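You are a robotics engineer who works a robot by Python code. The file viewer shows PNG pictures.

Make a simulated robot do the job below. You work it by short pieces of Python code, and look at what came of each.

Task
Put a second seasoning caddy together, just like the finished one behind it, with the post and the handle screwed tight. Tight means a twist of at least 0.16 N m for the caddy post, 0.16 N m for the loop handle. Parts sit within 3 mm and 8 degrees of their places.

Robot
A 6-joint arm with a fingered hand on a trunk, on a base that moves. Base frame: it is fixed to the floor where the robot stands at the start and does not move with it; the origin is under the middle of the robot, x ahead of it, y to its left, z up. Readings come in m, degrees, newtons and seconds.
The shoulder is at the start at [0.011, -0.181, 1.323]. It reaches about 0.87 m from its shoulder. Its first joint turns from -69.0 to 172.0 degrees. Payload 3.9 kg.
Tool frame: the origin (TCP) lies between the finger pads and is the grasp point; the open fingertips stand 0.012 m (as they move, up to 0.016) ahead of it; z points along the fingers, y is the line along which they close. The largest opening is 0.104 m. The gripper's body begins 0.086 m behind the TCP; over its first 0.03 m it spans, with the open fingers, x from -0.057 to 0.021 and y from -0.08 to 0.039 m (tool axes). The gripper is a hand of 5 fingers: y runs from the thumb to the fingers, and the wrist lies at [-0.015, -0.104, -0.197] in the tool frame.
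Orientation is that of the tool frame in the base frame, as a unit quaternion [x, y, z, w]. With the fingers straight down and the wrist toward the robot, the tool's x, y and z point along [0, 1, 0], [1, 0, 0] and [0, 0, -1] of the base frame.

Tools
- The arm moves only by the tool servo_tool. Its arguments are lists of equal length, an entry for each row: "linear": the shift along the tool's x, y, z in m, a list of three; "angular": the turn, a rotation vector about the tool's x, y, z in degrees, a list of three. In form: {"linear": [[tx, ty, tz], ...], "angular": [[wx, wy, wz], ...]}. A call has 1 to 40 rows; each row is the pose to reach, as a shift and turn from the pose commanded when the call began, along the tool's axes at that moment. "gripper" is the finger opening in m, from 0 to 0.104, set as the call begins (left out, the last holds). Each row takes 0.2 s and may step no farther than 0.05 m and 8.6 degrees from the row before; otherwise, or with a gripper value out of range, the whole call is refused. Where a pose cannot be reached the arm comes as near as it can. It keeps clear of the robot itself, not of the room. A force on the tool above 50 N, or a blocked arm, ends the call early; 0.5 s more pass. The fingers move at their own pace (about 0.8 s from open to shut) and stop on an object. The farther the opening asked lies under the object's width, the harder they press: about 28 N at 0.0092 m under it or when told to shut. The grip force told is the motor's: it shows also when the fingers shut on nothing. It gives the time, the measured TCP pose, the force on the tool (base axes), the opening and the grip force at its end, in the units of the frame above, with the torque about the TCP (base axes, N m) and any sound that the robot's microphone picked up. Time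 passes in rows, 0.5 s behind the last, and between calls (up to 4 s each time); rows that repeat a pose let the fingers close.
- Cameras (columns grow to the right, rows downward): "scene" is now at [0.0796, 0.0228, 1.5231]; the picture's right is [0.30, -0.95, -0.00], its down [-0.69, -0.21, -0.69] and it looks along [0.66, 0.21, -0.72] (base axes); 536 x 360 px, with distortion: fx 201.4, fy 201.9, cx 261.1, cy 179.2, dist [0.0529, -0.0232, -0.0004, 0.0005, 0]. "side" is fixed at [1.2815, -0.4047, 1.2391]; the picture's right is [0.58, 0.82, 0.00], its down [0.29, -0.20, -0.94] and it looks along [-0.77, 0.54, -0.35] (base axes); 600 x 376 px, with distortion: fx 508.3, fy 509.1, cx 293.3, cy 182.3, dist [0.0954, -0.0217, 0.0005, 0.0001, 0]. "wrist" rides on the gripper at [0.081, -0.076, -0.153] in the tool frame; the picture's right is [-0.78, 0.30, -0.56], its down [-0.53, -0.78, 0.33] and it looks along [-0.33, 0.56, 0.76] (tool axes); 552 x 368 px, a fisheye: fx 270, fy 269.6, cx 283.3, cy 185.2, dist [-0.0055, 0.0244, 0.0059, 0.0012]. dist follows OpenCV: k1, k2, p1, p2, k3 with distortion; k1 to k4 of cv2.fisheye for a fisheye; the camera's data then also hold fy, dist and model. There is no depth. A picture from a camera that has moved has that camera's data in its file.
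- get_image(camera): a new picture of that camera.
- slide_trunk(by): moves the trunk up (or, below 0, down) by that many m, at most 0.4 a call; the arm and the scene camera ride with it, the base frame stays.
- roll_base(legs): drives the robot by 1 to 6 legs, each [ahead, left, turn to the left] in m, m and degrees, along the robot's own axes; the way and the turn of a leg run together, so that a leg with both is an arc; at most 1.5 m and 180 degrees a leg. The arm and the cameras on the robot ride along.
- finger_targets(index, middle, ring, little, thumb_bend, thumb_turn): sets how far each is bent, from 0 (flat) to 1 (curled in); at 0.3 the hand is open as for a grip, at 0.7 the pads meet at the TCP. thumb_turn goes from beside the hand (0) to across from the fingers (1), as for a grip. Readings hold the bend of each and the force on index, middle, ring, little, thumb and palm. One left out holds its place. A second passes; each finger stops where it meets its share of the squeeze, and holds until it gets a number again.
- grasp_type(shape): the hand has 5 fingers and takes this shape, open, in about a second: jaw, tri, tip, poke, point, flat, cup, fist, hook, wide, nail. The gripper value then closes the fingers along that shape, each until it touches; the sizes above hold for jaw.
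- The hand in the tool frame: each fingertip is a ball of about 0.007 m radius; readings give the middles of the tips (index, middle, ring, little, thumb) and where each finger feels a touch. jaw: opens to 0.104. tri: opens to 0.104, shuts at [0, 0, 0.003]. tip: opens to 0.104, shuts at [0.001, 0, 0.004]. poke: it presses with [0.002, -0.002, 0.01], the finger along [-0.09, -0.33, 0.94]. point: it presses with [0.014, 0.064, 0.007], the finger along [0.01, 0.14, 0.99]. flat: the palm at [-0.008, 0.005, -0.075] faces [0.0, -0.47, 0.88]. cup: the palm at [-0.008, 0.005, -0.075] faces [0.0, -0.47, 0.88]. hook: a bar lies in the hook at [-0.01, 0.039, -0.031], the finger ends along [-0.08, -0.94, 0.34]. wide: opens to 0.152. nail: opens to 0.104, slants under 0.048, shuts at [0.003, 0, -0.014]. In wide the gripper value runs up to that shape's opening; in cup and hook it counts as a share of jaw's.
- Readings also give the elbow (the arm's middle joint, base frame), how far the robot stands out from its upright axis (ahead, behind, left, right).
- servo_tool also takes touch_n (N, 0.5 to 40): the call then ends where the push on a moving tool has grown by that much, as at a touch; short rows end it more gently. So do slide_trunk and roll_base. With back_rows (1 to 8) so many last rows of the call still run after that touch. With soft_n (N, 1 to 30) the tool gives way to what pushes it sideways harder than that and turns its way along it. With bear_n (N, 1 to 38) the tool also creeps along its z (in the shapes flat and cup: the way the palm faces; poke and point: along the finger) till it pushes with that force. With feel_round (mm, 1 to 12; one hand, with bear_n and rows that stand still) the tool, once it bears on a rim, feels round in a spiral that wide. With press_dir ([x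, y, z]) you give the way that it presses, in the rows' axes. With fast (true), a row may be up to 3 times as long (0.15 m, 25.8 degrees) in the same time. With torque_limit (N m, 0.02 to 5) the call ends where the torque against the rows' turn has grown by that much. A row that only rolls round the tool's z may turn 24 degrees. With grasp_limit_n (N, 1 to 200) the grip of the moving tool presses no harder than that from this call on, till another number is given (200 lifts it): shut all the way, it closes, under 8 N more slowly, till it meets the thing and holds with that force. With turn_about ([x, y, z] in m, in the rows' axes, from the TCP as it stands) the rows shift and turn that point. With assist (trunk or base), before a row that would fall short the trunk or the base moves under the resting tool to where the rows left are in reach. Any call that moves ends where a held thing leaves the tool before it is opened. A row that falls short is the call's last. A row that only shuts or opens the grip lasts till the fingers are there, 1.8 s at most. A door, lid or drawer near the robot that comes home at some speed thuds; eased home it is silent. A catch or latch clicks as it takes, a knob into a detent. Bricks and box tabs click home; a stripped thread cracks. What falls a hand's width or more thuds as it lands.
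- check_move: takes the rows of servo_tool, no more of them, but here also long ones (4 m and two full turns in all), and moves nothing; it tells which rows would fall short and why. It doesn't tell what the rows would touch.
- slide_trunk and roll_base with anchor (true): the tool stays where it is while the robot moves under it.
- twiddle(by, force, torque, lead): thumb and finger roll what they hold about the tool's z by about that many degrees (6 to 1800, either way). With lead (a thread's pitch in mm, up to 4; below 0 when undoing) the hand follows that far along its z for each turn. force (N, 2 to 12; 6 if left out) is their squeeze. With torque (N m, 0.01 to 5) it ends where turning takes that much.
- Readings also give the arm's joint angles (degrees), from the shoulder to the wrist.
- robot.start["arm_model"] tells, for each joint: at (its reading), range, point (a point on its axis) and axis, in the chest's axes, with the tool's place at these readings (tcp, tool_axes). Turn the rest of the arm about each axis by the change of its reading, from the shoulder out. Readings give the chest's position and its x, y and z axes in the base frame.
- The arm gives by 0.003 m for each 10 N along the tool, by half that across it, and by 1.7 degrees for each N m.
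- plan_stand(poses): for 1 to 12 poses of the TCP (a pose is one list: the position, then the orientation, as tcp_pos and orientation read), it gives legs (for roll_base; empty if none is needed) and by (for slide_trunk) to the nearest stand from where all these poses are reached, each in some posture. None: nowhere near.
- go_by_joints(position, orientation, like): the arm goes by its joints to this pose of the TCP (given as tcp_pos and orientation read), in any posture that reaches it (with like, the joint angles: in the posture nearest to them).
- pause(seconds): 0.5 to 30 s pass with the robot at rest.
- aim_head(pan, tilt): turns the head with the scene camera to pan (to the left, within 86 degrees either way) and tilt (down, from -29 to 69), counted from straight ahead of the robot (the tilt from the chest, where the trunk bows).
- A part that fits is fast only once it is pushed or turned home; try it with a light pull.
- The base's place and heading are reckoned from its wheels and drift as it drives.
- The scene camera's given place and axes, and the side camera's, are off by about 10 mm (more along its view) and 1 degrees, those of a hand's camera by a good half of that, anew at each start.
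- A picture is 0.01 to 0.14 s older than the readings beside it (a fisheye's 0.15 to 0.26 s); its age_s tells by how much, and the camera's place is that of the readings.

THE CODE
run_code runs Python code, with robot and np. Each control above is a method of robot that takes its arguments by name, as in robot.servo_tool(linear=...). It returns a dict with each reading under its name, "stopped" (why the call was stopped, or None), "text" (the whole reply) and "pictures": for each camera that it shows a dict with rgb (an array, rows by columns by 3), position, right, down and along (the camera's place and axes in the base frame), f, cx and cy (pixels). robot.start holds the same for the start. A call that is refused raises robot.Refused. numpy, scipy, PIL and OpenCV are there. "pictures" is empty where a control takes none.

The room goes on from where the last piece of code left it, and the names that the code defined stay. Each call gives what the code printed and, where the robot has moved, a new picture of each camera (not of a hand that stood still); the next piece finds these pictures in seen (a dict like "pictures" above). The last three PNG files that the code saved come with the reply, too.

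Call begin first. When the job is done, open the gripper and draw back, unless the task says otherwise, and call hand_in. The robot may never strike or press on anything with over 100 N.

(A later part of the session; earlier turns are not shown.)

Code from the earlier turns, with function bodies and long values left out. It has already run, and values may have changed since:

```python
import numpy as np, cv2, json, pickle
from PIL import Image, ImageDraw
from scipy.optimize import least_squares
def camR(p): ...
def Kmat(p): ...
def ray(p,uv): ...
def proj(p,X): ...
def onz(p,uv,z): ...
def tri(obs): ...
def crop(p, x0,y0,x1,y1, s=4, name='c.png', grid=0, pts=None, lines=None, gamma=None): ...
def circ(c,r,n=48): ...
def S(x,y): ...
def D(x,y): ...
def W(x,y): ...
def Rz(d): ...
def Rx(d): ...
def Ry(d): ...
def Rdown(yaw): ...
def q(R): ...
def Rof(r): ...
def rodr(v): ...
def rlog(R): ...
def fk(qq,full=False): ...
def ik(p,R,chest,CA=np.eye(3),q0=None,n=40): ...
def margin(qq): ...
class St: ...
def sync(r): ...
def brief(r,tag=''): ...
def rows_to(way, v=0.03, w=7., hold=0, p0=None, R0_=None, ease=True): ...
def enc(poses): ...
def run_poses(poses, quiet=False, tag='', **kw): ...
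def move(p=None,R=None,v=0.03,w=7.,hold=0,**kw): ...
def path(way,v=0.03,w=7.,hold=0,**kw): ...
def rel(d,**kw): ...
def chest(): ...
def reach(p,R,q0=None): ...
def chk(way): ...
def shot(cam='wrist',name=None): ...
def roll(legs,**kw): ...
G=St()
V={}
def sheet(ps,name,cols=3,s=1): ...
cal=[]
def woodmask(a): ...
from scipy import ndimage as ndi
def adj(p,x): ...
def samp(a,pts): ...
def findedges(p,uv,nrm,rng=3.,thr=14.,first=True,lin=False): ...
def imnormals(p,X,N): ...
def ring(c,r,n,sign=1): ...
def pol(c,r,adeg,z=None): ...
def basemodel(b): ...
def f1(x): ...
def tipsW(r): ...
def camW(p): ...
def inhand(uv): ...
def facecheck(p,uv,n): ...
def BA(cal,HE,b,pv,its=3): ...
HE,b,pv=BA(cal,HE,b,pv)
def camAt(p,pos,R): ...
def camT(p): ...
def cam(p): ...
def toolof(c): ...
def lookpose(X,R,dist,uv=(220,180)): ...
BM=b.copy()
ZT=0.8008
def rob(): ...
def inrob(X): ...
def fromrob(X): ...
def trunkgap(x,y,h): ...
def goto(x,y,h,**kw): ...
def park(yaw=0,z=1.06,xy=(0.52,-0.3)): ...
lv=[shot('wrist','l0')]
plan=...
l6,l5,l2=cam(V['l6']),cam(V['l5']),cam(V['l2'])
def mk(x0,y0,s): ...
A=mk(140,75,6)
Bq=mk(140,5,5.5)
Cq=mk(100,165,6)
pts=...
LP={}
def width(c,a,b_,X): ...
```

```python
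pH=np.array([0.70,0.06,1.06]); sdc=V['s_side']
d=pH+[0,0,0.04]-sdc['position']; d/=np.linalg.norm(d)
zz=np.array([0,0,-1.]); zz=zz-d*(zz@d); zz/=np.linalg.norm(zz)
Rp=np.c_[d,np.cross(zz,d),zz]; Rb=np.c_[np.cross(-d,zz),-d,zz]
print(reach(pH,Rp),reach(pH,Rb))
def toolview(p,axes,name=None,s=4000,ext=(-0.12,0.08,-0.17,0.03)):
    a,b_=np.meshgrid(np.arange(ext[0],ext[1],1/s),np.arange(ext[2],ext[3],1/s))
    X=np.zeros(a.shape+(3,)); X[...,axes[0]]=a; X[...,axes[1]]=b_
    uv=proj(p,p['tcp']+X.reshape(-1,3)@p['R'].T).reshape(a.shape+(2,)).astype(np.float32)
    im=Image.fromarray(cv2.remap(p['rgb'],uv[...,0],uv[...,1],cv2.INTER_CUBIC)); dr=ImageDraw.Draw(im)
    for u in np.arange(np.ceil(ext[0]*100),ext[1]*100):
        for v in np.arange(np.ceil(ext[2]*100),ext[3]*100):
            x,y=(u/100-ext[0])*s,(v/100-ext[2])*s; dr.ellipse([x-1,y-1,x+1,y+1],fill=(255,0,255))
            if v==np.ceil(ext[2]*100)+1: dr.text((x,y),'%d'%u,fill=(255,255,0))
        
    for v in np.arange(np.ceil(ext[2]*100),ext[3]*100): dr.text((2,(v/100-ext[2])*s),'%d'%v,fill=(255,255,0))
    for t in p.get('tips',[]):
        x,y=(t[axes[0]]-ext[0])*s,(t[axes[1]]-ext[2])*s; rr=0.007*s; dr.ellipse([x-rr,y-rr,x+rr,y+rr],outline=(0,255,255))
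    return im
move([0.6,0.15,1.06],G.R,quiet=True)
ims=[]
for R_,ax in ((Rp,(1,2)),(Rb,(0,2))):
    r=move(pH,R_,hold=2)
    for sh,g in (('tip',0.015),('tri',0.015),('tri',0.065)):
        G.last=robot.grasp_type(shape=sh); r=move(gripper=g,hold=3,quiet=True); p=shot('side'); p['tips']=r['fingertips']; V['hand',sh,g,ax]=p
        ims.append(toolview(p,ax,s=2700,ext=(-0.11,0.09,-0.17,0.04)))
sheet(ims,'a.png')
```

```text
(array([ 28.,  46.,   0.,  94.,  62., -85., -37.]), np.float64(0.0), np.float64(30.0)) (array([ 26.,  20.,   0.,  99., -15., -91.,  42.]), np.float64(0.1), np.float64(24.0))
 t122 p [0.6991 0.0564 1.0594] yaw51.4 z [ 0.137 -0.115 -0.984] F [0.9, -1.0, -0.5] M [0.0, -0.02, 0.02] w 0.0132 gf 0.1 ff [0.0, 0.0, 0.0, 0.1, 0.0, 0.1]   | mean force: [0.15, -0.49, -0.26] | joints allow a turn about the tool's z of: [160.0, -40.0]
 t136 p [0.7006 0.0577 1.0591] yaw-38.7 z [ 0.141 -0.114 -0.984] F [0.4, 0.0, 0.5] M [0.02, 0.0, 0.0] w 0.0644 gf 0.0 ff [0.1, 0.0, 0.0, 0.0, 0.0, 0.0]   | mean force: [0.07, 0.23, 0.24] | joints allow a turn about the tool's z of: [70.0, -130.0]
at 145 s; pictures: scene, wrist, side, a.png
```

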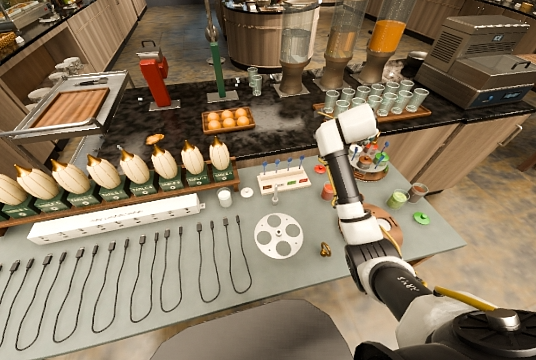

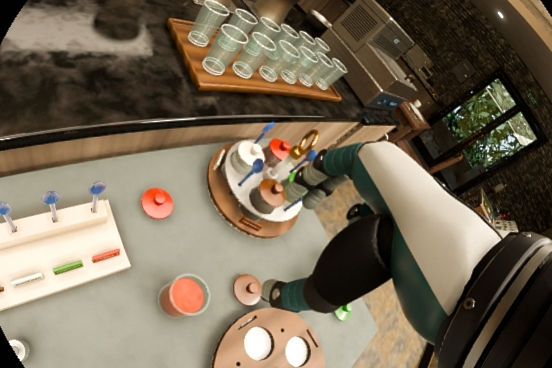

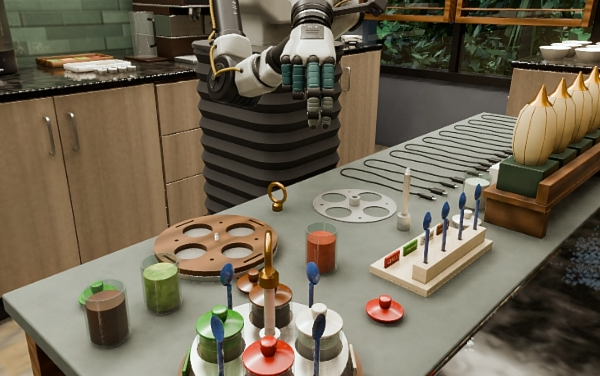

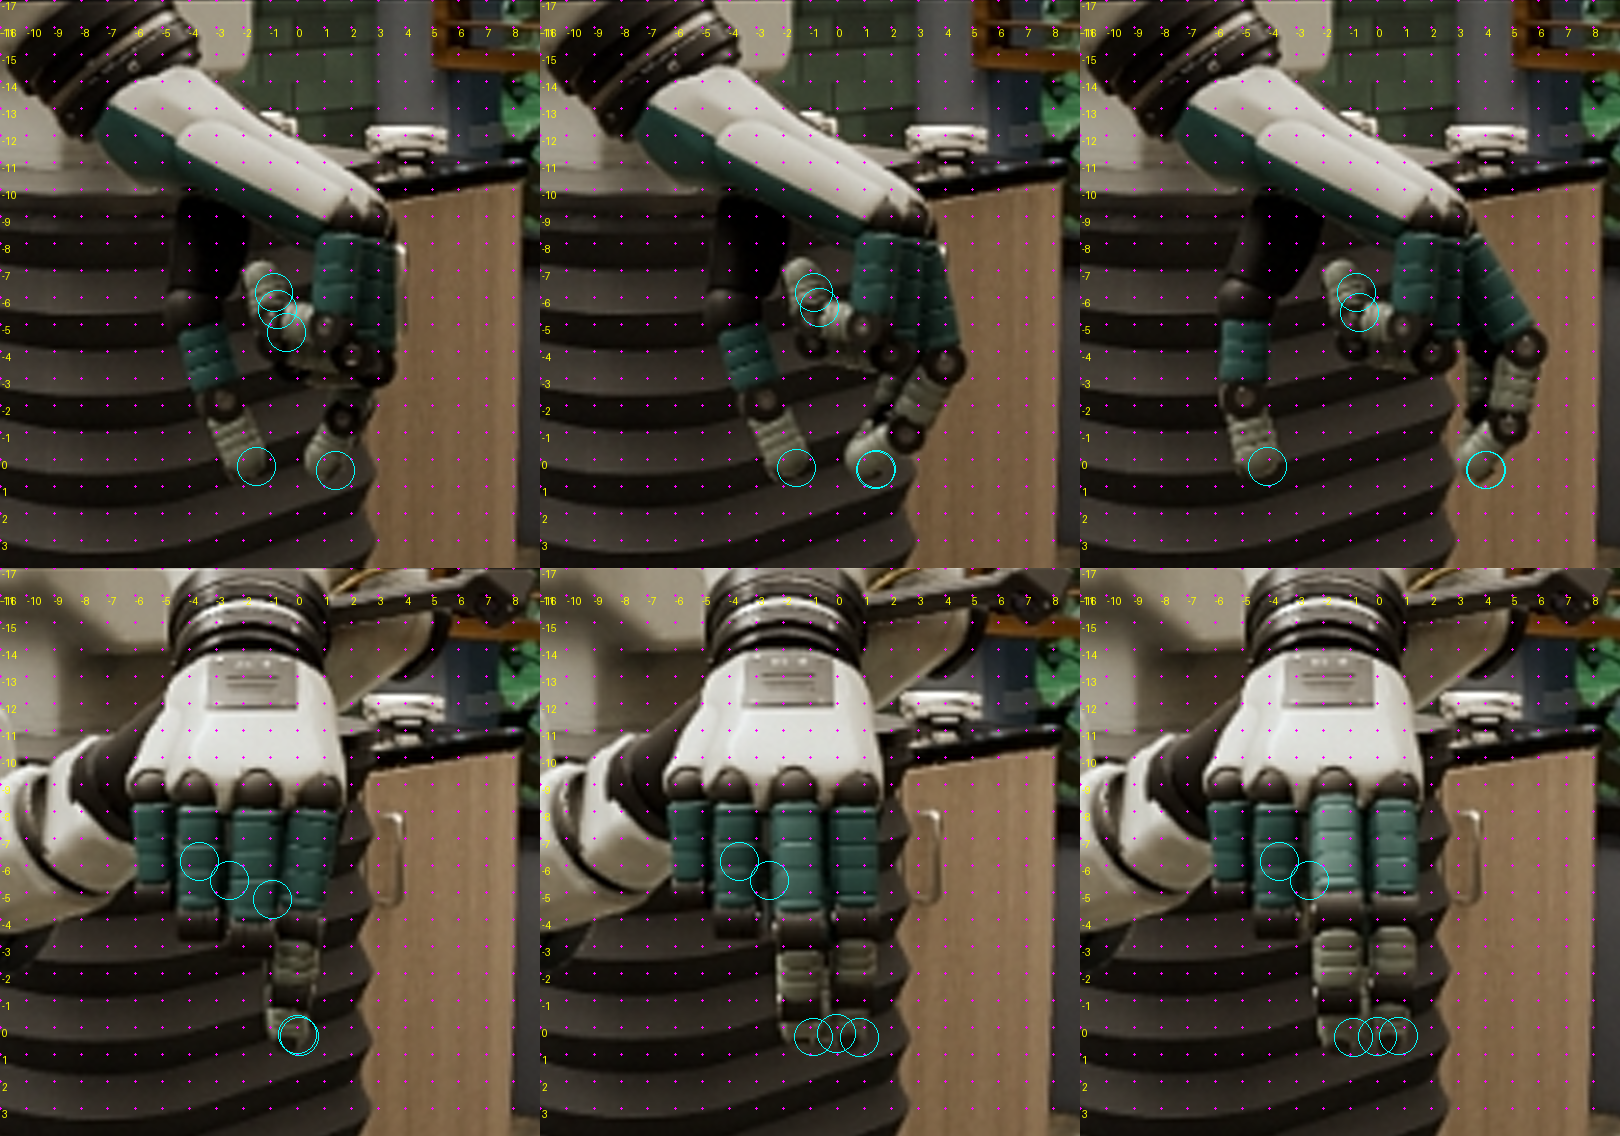

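```python
def est(name=None):
    p=shot('wrist',name); c=cam(p); tp,tR=toolof(c); c['tp'],c['tR']=tp,tR; return c
def settle(p,R,n=2,tol=0.0006,**kw):
    p=np.array(p,float)
    for i in range(n):
        c=est(); d=p-c['tp']; dr=rlog(R@c['tR'].T)
        if np.linalg.norm(d)<tol and np.degrees(np.linalg.norm(dr))<0.25: break
        move(G.p+d,rodr(dr)@G.R,hold=2,quiet=True,**kw)
    else: c=est()
    print('settled err mm',((c['tp']-p)*1000).round(1),'deg',np.degrees(rlog(c['tR']@R.T)).round(2))
    return c
def shape(s,g=None):
    G.last=robot.grasp_type(shape=s)
    if g is not None: move(gripper=g,hold=2,quiet=True)
shape('tip',0.03)
PO=np.array([0.6694,0.2968,ZT]); Rg=Rdown(11.5)
path([([0.66,0.2,1.03],Rg),(PO+[0,0,0.2],Rg)],quiet=True)
move(PO+[0,0,0.145],Rg,v=0.02,hold=2)
c=settle(PO+[0,0,0.145],Rg)
def postlines(c,P0,ax=np.array([0,0,1.])):
    return [proj(c,circ(P0+ax*h,r_)) for h,r_ in ((0,0.0125),(0.029,0.0125),(0.114,0.0055),(0.125,0.003))]
crop(c,200,150,330,290,8,'a.png',grid=10,lines=postlines(c,PO))
```

```text
t152 p [0.6693 0.2932 0.9458] yaw11.4 z [-0.003  0.003 -1.   ] F [0.0, -0.7, -0.2] M [0.0, 0.01, -0.02] w 0.0296 gf 0.0 ff [0.0, 0.0, 0.1, 0.0, 0.0, 0.1]   | mean force: [0.68, 0.19, 0.06] | joints allow a turn about the tool's z of: [10.0, -100.0]
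settled err mm [ 0.1 -0.6  0.3] deg [-0.06  0.02 -0.1 ]
at 154 s; pictures: scene, wrist, side, a.png
```

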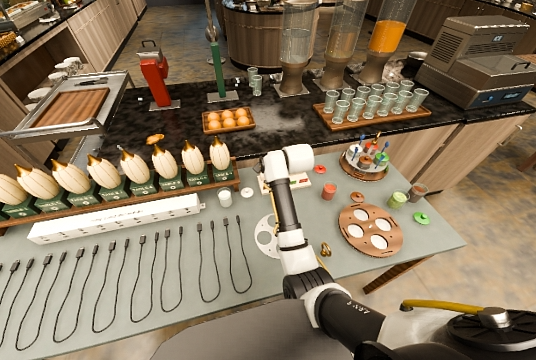

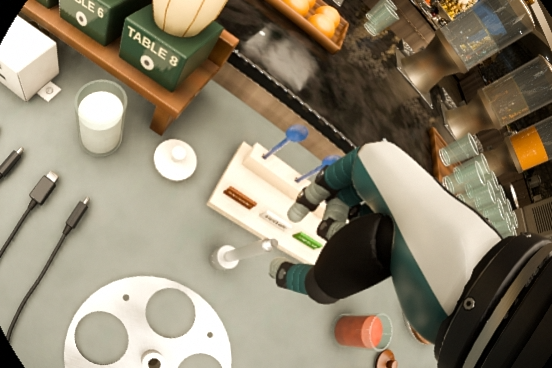

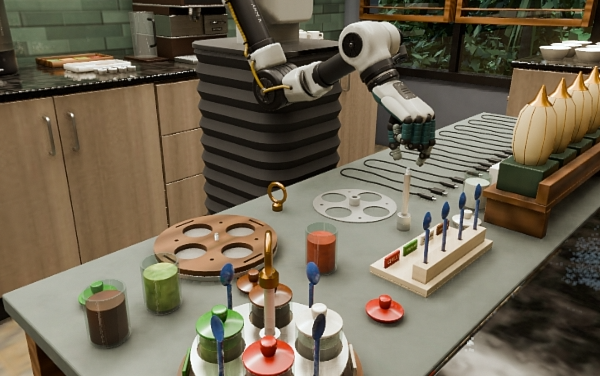

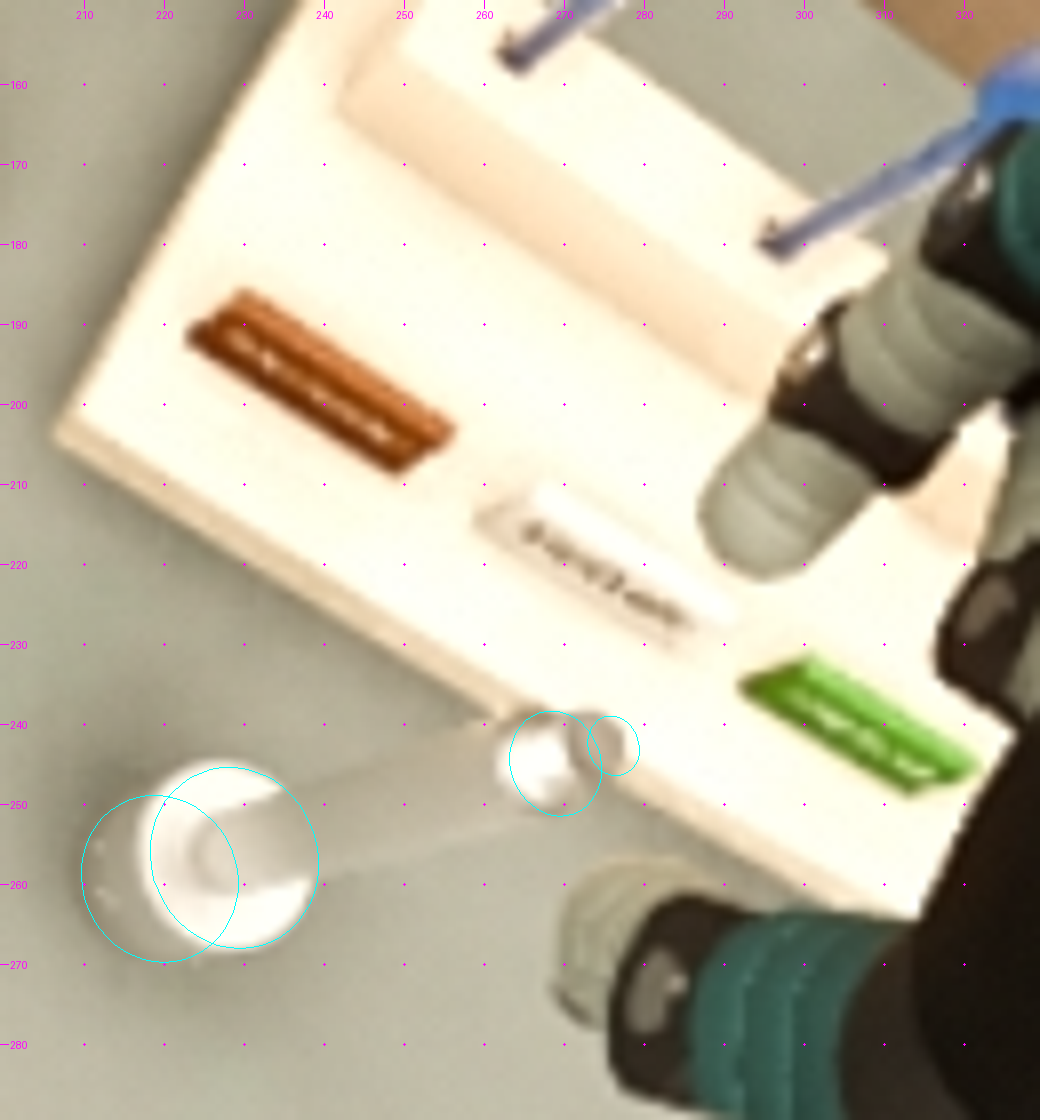

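```python
Dq=mk(200,150,8)
for k,uv in (('post top',Dq(598,740)),('post shoulder',Dq(543,762)),('foot top',Dq(226,857))):
    print(k,tri(pts[k]+[(c,uv)]))
X=np.mean([tri(pts[k]+[(c,uv)])[0] for k,uv in (('post top',Dq(598,740)),('foot top',Dq(226,857)))],0)
PO=np.array([X[0],X[1],ZT]); print(PO)
pg=PO+[0,0,0.105]-Rg@[0.0005,0,0]
move(G.p+(pg-c['tp']),v=0.008,hold=2,touch_n=4)
c=settle(pg,Rg,n=1)
crop(c,200,170,330,300,8,'a.png',grid=10,lines=postlines(c,PO))
```

```text
post top (array([0.6696, 0.2972, 0.9242]), [[0.8, 0.1], [-0.6, 0.2], [-1.3, -0.1], [0.7, 0.6]])
post shoulder (array([0.6695, 0.2969, 0.9132]), [[1.2, -0.0], [-1.1, 0.5], [-1.2, -0.0], [0.7, 0.3]])
foot top (array([0.6694, 0.2972, 0.8282]), [[0.3, 0.1], [-0.5, 0.1], [-0.4, 0.1], [0.4, -0.0]])
[0.6695 0.2972 0.8008]
 t156 p [0.6719 0.2948 0.9056] yaw11.4 z [ 0.  0. -1.] F [-1.1, 0.1, -0.1] M [0.0, -0.01, 0.0] w 0.0296 gf 0.1 ff [0.1, 0.0, 0.0, 0.1, 0.0, 0.0]   | mean force: [0.25, -0.31, -0.34] | joints allow a turn about the tool's z of: [10.0, -120.0]
settled err mm [-1.2  0.9  0.8] deg [-0.01 -0.02 -0.08]
at 157 s; pictures: scene, wrist, side, a.png
```

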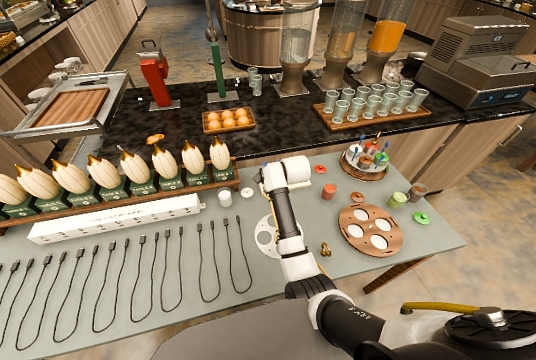

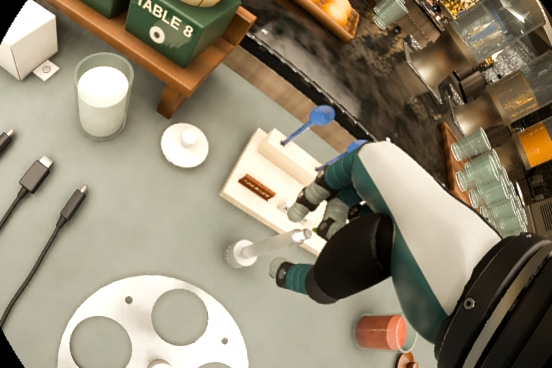

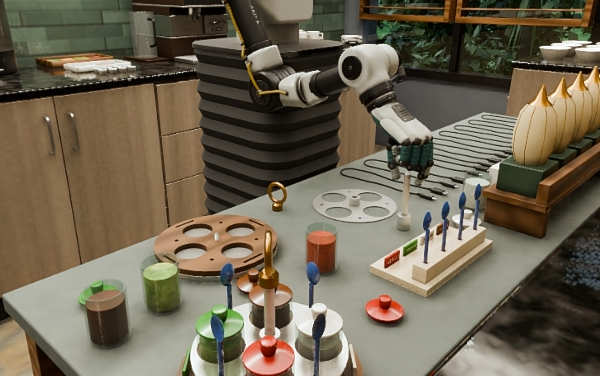

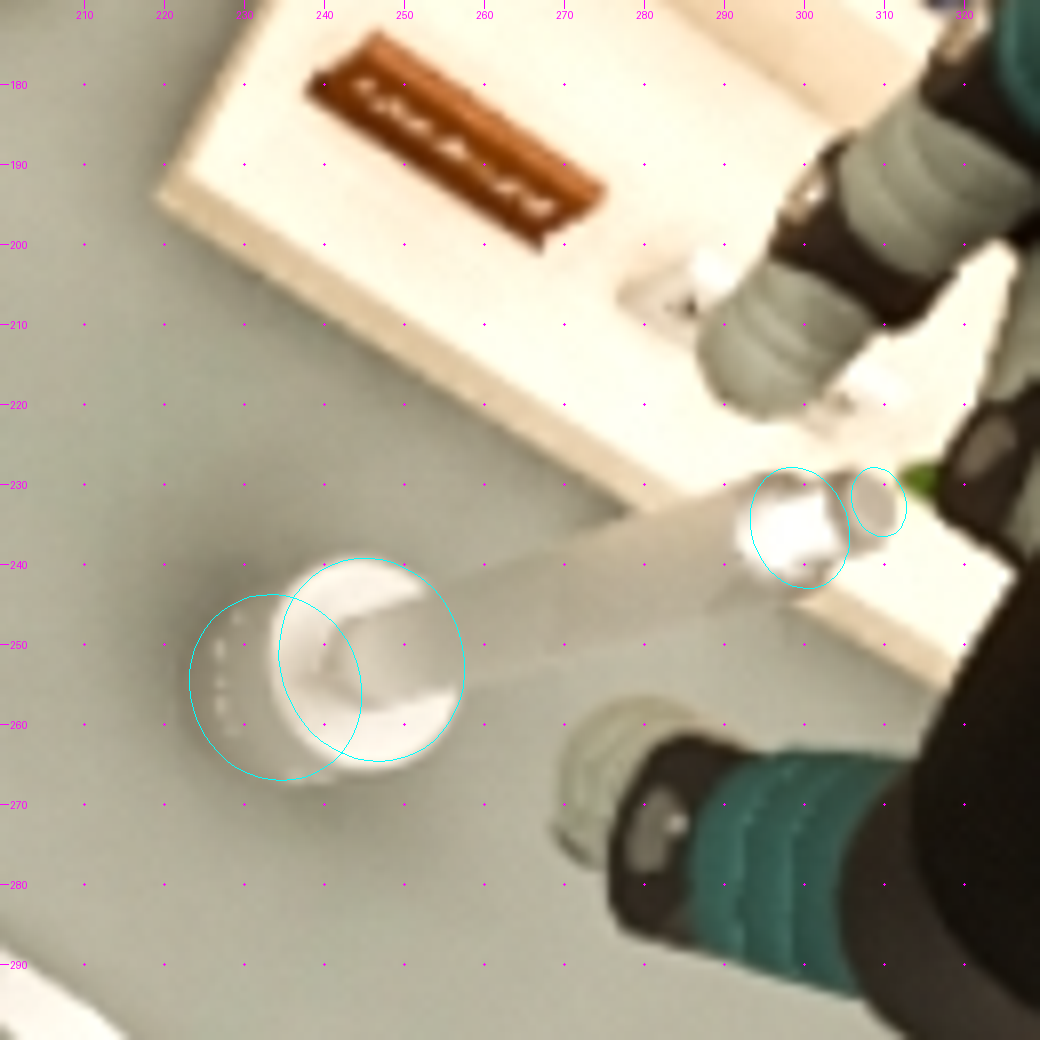

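```python
def intool(c,X): return (np.array(X)-c['tp'])@c['tR']
Dq=mk(200,170,8)
o=[intool(c,onz(c,uv,z)) for uv,z in ((Dq(367,663),0.8285),(Dq(793,530),0.9133),(Dq(872,508),0.9243))]
print(np.array(o)*1000)
off=np.mean(o,0)[:2]-[0.0005,0]; print(off)
move(G.p+G.R@np.r_[off,0],hold=2,quiet=True)
r=move(gripper=0.016,hold=3)
c=est(); crop(c,200,170,330,300,8,'a.png',grid=10)
r=move(gripper=0.0,grasp_limit_n=7,hold=8); print(r['fingertips'])
c=est(); crop(c,200,170,330,300,8,'b.png',grid=10)
```

```text
[[ -0.5129   0.5621  78.1351]
 [ -0.8562   1.1872  -6.6646]
 [ -1.099    1.0023 -17.6646]]
[-0.0013  0.0009]
 t160 p [0.6698 0.2963 0.9057] yaw11.4 z [-0.     0.003 -1.   ] F [0.2, 0.5, -1.1] M [0.02, -0.02, -0.01] w 0.0157 gf 0.1 ff [0.0, 0.0, 0.0, 0.0, 0.1, 0.0]   | mean force: [-0.03, -0.07, -0.05] | joints allow a turn about the tool's z of: [10.0, -120.0]
 t162 p [0.67   0.2964 0.9054] yaw11.4 z [-0.     0.003 -1.   ] F [1.0, -0.5, 0.8] M [-0.01, -0.03, 0.01] w 0.0073 gf 6.8 ff [6.4, 0.1, 0.0, 0.0, 6.2, 0.0]   | mean force: [-0.16, 0.04, 0.11] | touch: [[-0.0001, 0.0054, 0.0044], None, None, None, [0.0005, -0.0069, 0.0024]] | joints allow a turn about the tool's z of: [10.0, -120.0]
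[[0.0012, 0.0092, 0.0043], [-0.0085, -0.0019, -0.0577], [-0.025, -0.0051, -0.0649], [-0.0369, -0.0055, -0.0698], [0.0001, -0.0137, 0.0029]]
at 162 s; pictures: scene, wrist, side, a.png, b.png
```

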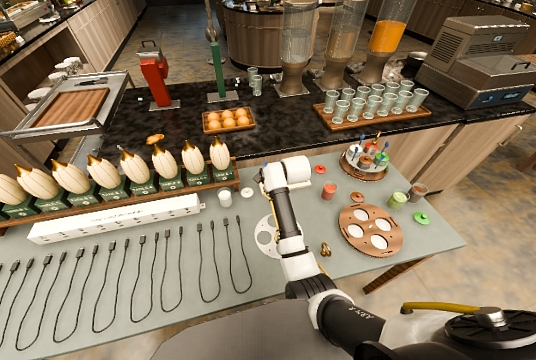

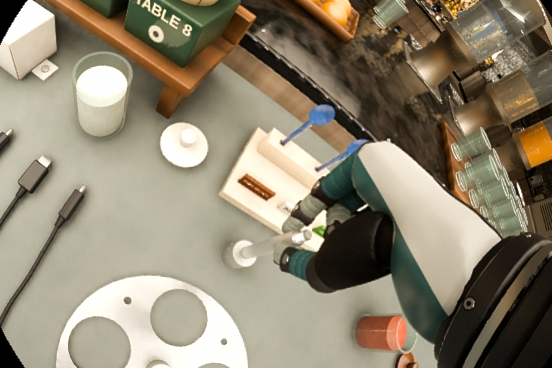

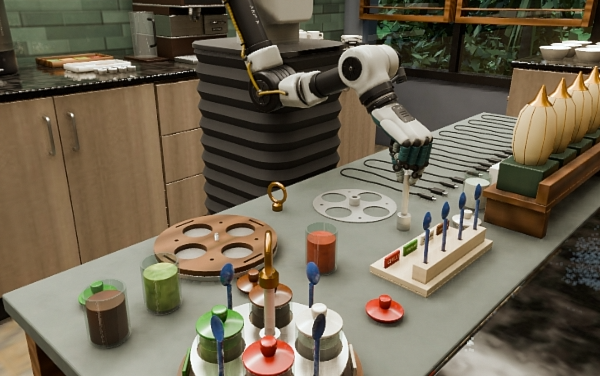

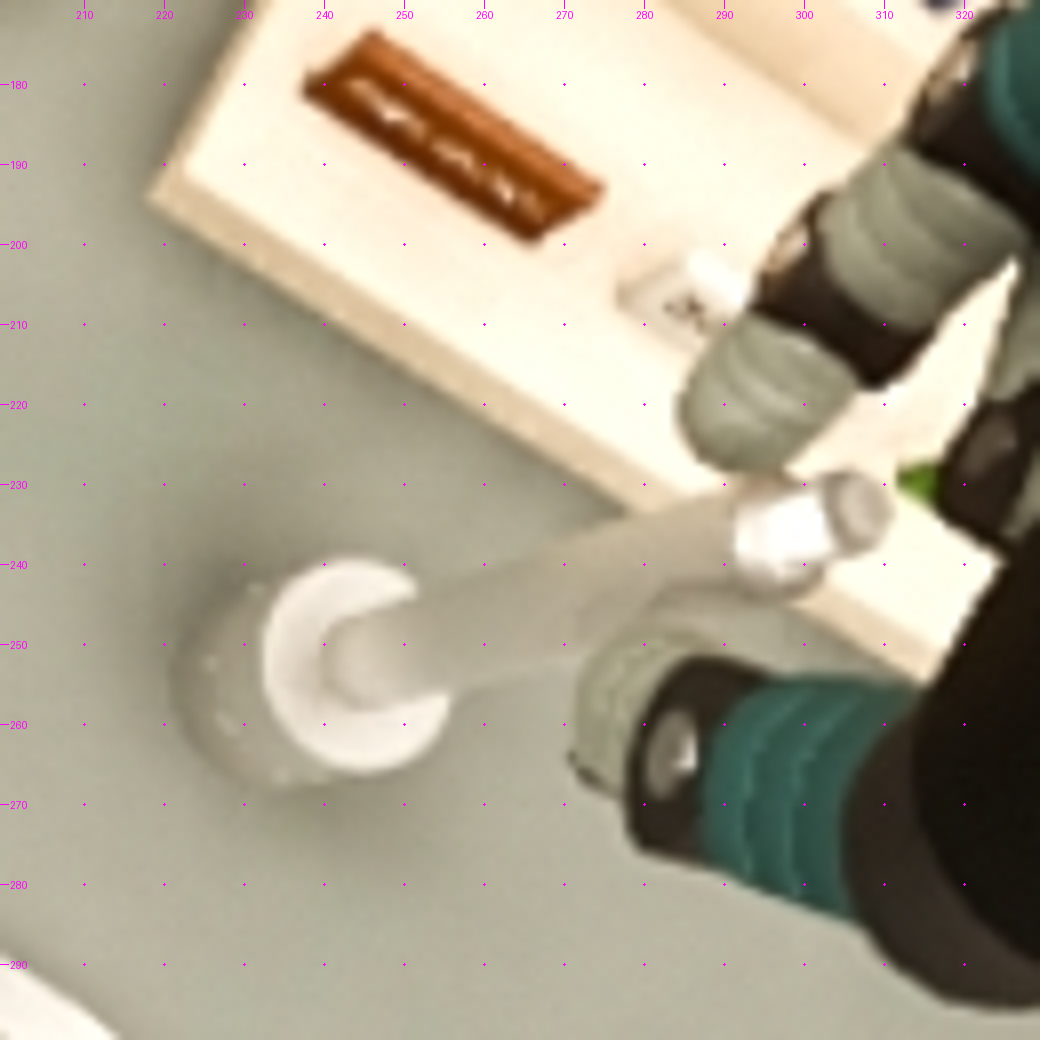

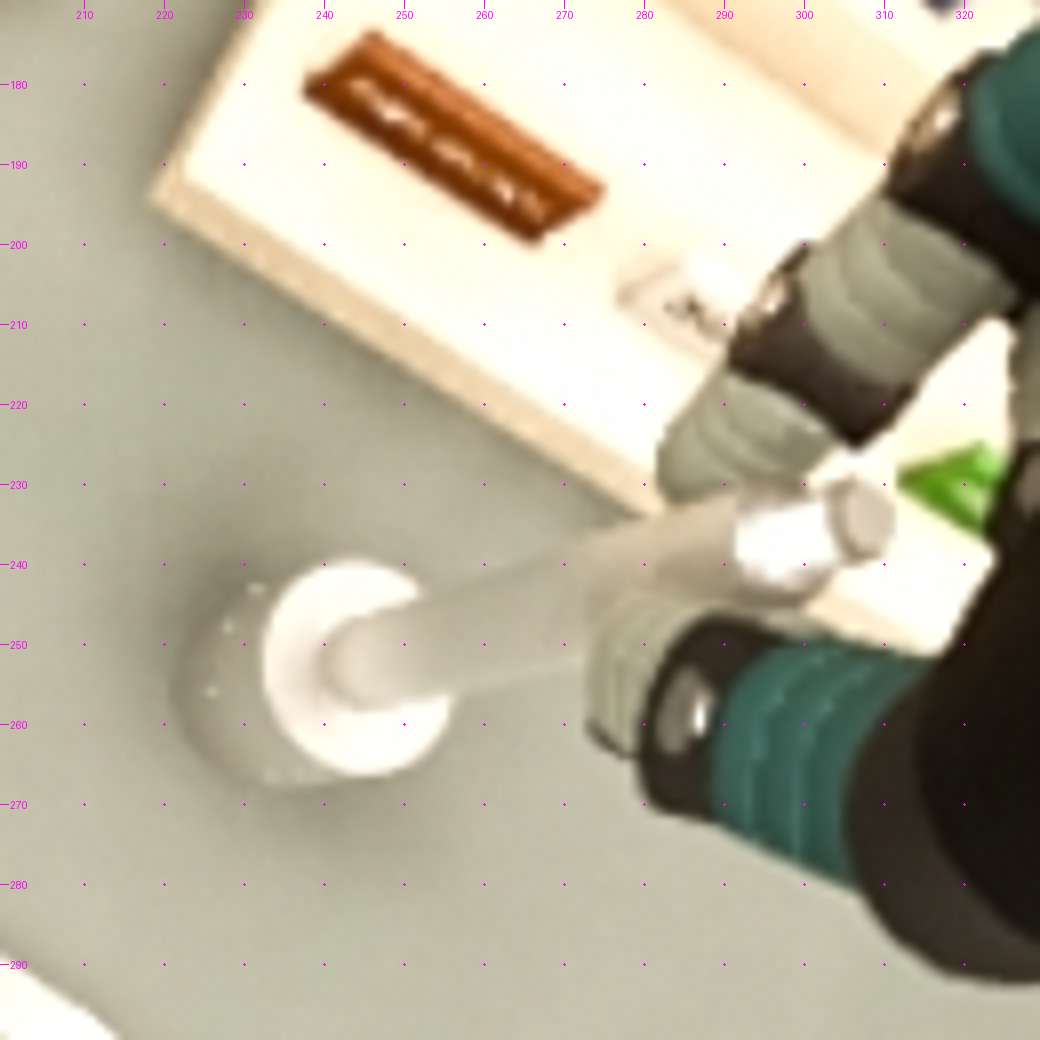

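```python
c_pre=c
r=move(gripper=0.0,grasp_limit_n=12,hold=3)
r=rel([0,0,0.02],v=0.004,hold=3); print(r['fingertips'])
c=est(); 
r=rel([0,0,0.10],v=0.02,hold=3)
c2=est()
sheet([crop(c,210,200,330,290,6,None,grid=10),crop(c2,210,200,330,290,6,None,grid=10)],'a.png',2)
```

```text
t163 p [0.6699 0.2964 0.9054] yaw11.4 z [-0.     0.003 -1.   ] F [0.6, 0.0, 0.0] M [0.03, -0.02, 0.02] w 0.0069 gf 12.5 ff [10.4, 0.0, 0.0, 0.1, 10.2, 0.1]   | mean force: [-0.12, 0.27, 0.08] | touch: [[0.0002, 0.0048, 0.0037], None, None, None, [-0.0013, -0.0072, 0.0032]] | joints allow a turn about the tool's z of: [10.0, -120.0]
 t164 p [0.6693 0.2959 0.9243] yaw11.4 z [-0.     0.003 -1.   ] F [0.2, -0.1, -2.7] M [0.01, 0.01, -0.01] w 0.0071 gf 11.7 ff [10.3, 0.0, 0.0, 0.0, 10.0, 0.0]   | mean force: [0.22, -0.19, -2.04] | touch: [[-0.0003, 0.0056, 0.0041], None, None, None, [-0.0005, -0.0064, 0.0031]] | joints allow a turn about the tool's z of: [10.0, -130.0]
[[0.0012, 0.0092, 0.0043], [-0.0085, -0.0019, -0.0577], [-0.025, -0.0035, -0.066], [-0.0369, -0.0055, -0.0698], [0.0003, -0.0116, 0.0037]]
 t166 p [0.667  0.2979 1.0258] yaw11.4 z [-0.     0.003 -1.   ] F [-0.1, -1.3, -1.7] M [0.01, 0.0, -0.04] w 0.0071 gf 11.9 ff [10.2, 0.0, 0.0, 0.1, 10.1, 0.0]   | mean force: [0.16, 0.15, -1.56] | touch: [[0.0004, 0.0048, 0.0039], None, None, None, [-0.0004, -0.0075, 0.0027]] | joints allow a turn about the tool's z of: [10.0, -80.0]
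at 166 s; pictures: scene, wrist, side, a.png
```

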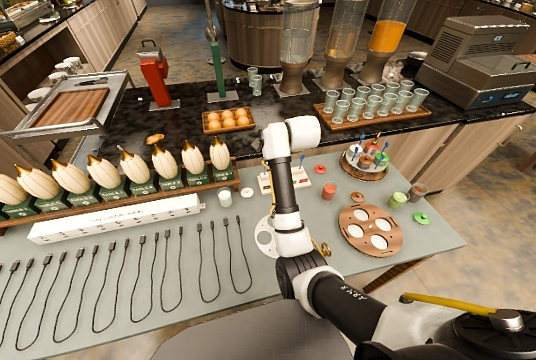

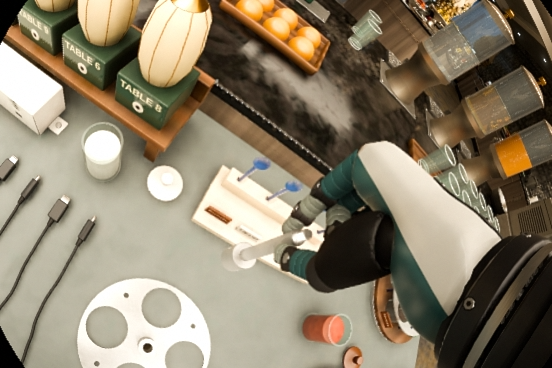

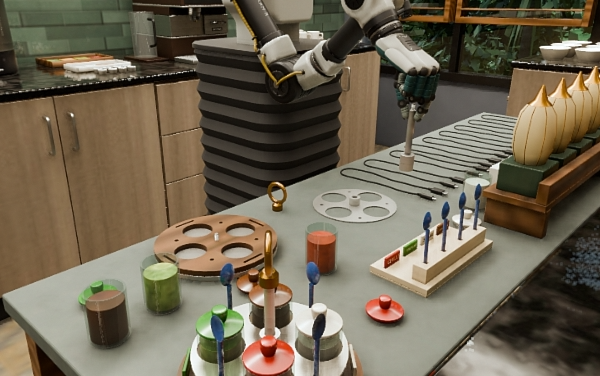

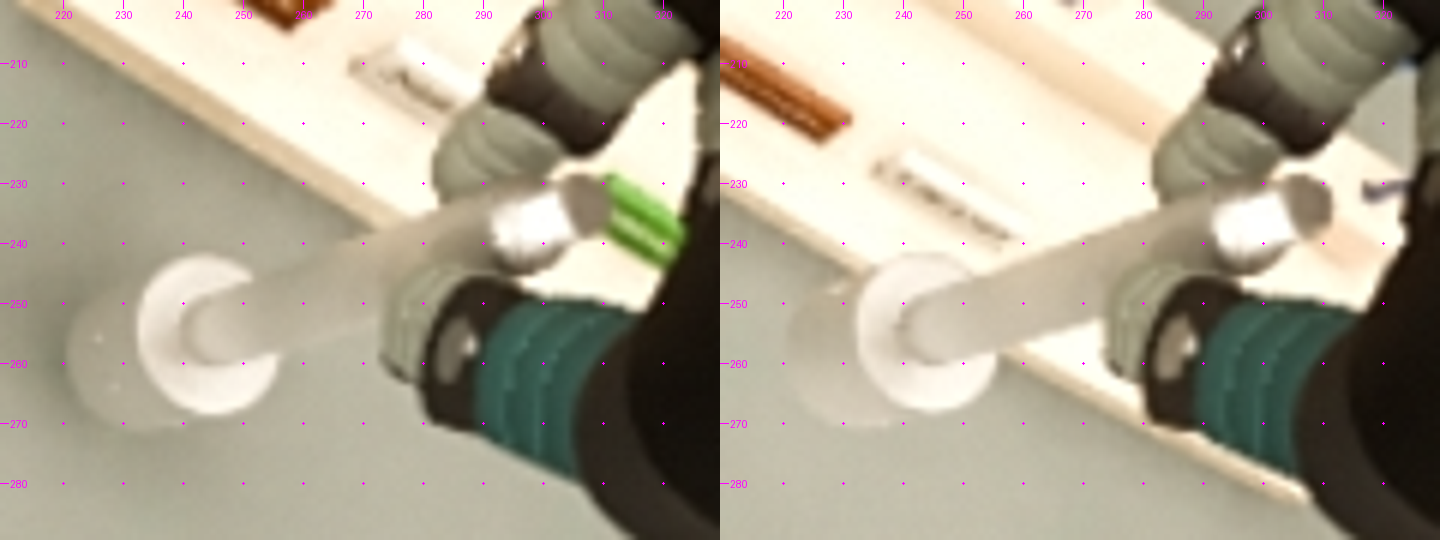

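```python
def fitbase(c,b0,rngs=(6,3,1.5,1.5),free=(0,1,3),mask=None,outer=True,show=True):
    b_=np.array(b0,float); free=list(free); sc=np.array([1e-3,1e-3,1e-3,1,1e-3,1e-3,1e-3])
    for rng in rngs:
        X,N=basemodel(b_); uv,n=imnormals(c,X,N); off,ok=findedges(c,uv,n,rng=rng)
        e=uv+n*off[:,None]; ok&=~inhand(uv)&facecheck(c,e,n)
        if mask is not None: ok&=mask(X,uv)
        def f(x):
            bb=b_.copy(); bb[free]+=x*sc[free]; return ((proj(c,basemodel(bb)[0][ok])-e[ok])*n[ok]).sum(1)
        s=least_squares(f,np.zeros(len(free)),loss='cauchy',f_scale=max(0.3,rng/6)); b_[free]+=s.x*sc[free]
    if show: print('base',b_[:4],'n',ok.sum(),'med res %.2f'%np.median(np.abs(s.fun)),'inl',(np.abs(s.fun)<0.5).sum())
    return b_
def coarsebase(c,b0,span=0.03):
    wm=ndi.gaussian_filter(woodmask(c['rgb']).astype(float),1.0); X,N=basemodel(b0); best=None
    for dx in np.arange(-span,span+1e-6,0.002):
        for dy in np.arange(-span,span+1e-6,0.002):
            d=np.array([dx,dy,0]); a=proj(c,X+d-0.003*N); o=proj(c,X+d+0.003*N)
            sc=(ndi.map_coordinates(wm,a.T[::-1],order=1)-ndi.map_coordinates(wm,o.T[::-1],order=1)).sum()
            if best is None or sc>best[0]: best=(sc,d)
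    bb=np.array(b0,float); bb[:3]+=best[1]; return bb
def baselines(c,b_):
    L=[proj(c,circ(pol(b_[:3],b_[4],b_[3]+90*k),b_[5])) for k in range(4)]+[proj(c,circ(b_[:3],b_[6]))]
    return L
o,h=rob(); move(fromrob([0.55,-0.28,1.06]),Rdown(h),v=0.02)
r=goto(-0.02,0.125,11.5)
move([0.53,-0.09,1.02],Rdown(11.5),v=0.02,hold=3)
c=est(); B=fitbase(c,coarsebase(c,BM)); crop(c,80,100,340,330,5,'a.png',grid=20,lines=baselines(c,B))
```

```text
t168 p [0.6977 0.2199 1.0599] yaw11.9 z [-0.001 -0.002 -1.   ] F [0.4, 0.5, -1.8] M [-0.02, 0.02, 0.02] w 0.0071 gf 12.0 ff [10.2, 0.0, 0.0, 0.1, 10.0, 0.0]   | touch: [[0.0001, 0.0049, 0.0042], None, None, None, [-0.0006, -0.0069, 0.0033]] | joints allow a turn about the tool's z of: [90.0, -80.0]
roll t171 p [ 0.5698 -0.0436  1.059 ] yaw11.4 z [-0.003 -0.003 -1.   ] F [-0.8, 0.0, -2.0] M [0.05, 0.02, 0.0] w 0.0071 gf 12.7 ff [10.1, 0.1, 0.0, 0.0, 9.9, 0.0]   | touch: [[-0.0002, 0.0051, 0.0042], None, None, None, [-0.0008, -0.0073, 0.0029]]
  base [-0.0241, 0.1247, 11.2] q [32.4, 9.8, 0.0, 103.3, 10.0, -98.3, 1.9]
 t172 p [ 0.5293 -0.0879  1.0186] yaw11.4 z [-0.003 -0.003 -1.   ] F [-0.3, -0.4, -1.5] M [-0.01, -0.01, 0.0] w 0.007 gf 11.7 ff [10.1, 0.1, 0.1, 0.0, 10.0, 0.0]   | mean force: [-0.44, 0.21, -2.04] | touch: [[-0.0006, 0.0049, 0.0037], None, None, None, [-0.001, -0.0072, 0.0022]] | joints allow a turn about the tool's z of: [90.0, -80.0]
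base [ 0.5319 -0.0421  0.8206 11.2826] n 211 med res 0.19 inl 188
at 172 s; pictures: scene, wrist, side, a.png
```

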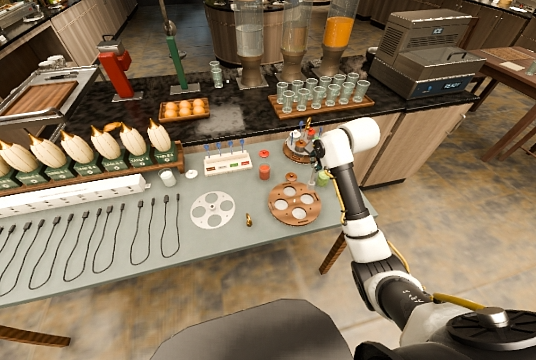

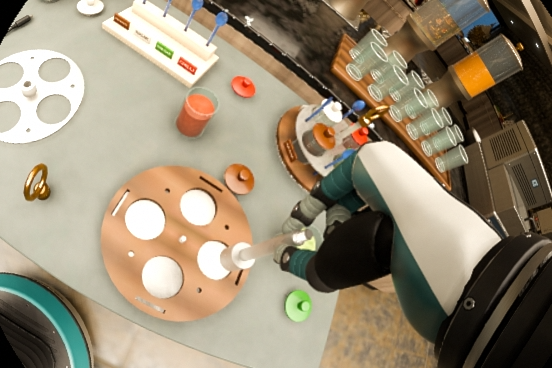

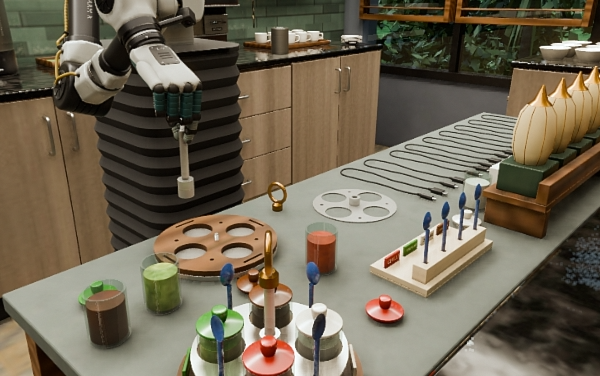

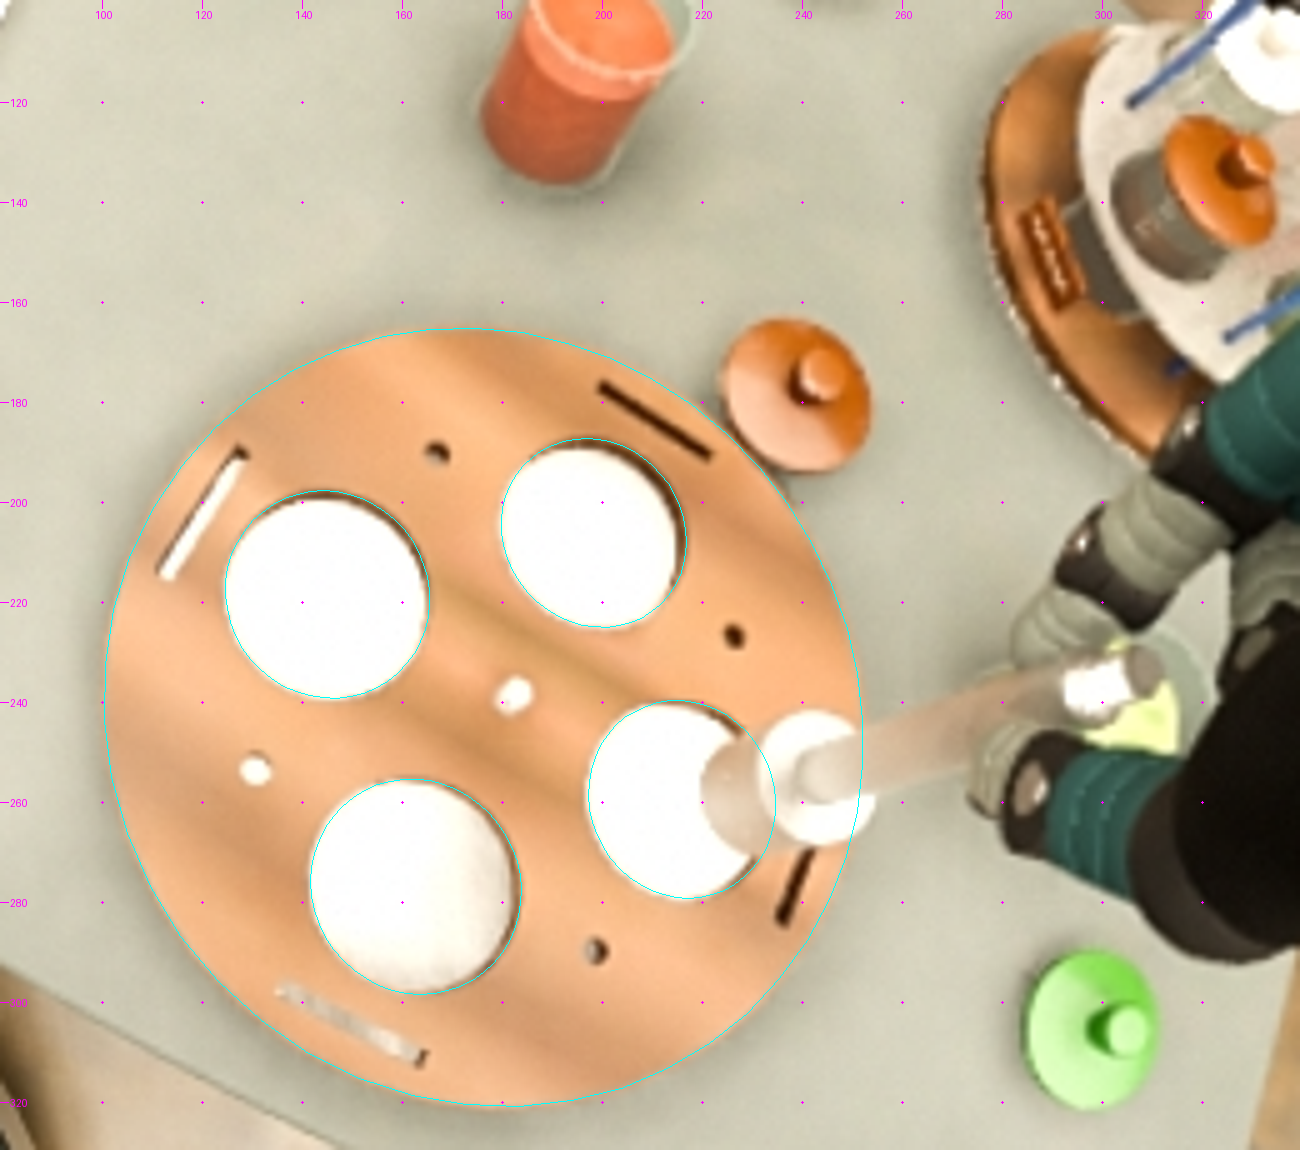

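```python
print('stud top',tri([(adj(adj(cal[9],HE),pv[9]),mk(80,160,6)(602,349)),(adj(adj(cal[1],HE),pv[1]),mk(90,105,6)(667,580))]),BM[:3])
def fitcirc(cs,c0,r0,free=(0,1),rngs=(3,1.5,1.5),sign=1,sel=None,thr=10,first=False,n=48,prior=None):
    if isinstance(cs,dict): cs=[cs]
    x=np.r_[c0,r0].astype(float); free=list(free)
    for rng in rngs:
        D=[]
        for c in cs:
            X,N=ring(x[:3],x[3],n,sign); uv,nn=imnormals(c,X,N); off,ok=findedges(c,uv,nn,rng=rng,thr=thr,first=first)
            if sel is not None: ok&=sel(c,X,uv,nn)
            D.append((c,ok,(uv+nn*off[:,None])[ok],nn[ok]))
        def f(d):
            y=x.copy(); y[free]+=d/1000; X,_=ring(y[:3],y[3],n)
            return np.concatenate([((proj(c,X[ok])-e)*nn).sum(1) for c,ok,e,nn in D])
        s=least_squares(f,np.zeros(len(free)),loss='cauchy',f_scale=max(0.3,rng/5)); x[free]+=s.x/1000
    return x,(len(s.fun),int((np.abs(s.fun)<0.5).sum()),round(float(np.median(np.abs(s.fun))),2))
def postinhand(c):
    ct=camT(c)
    f,i1=fitcirc(ct,[0.001,-0.002,0.0772],0.0131,free=(0,1,3))
    return f,i1
Rg=Rdown(11.5)
move(B[:3]+[0,0,0.105+0.035],Rg,v=0.015,hold=3)
c=est(); B=fitbase(c,B); f,i1=postinhand(c); print(f*1000,i1)
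ct=camT(c)
print('pre', fitcirc(camT(c_pre),[0.001,-0.001,0.077],0.0131,free=(0,1,3)))
crop(c,195,215,325,300,10,'a.png',grid=10,lines=[proj(ct,circ(f[:3],f[3])),proj(c,circ(B[:3]+[0,0,0.012],0.003)),proj(c,circ(B[:3],0.003))])
s=shot('side'); crop(s,180,130,260,260,8,'b.png',grid=10)
```

```text
stud top (array([ 0.5335, -0.044 ,  0.8329]), [[0.1, -0.0], [-0.1, 0.1]]) [ 0.5336 -0.0442  0.8206]
 t174 p [ 0.5317 -0.0419  0.9601] yaw11.6 z [-0.003 -0.003 -1.   ] F [-0.4, 0.1, -2.6] M [-0.02, 0.0, 0.0] w 0.007 gf 11.5 ff [10.1, 0.1, 0.0, 0.0, 9.8, 0.1]   | mean force: [0.21, -0.41, -1.69] | touch: [[-0.0001, 0.0049, 0.0042], None, None, None, [-0.0009, -0.0069, 0.0029]] | joints allow a turn about the tool's z of: [110.0, -90.0]
base [ 0.531  -0.0424  0.8206 11.2143] n 191 med res 0.18 inl 176
[-1.2627 -3.8859 77.2    12.6972] (31, 29, 0.07)
pre (array([ 0.0004, -0.0006,  0.077 ,  0.013 ]), (41, 40, 0.14))
at 174 s; pictures: scene, wrist, side, a.png, b.png
```

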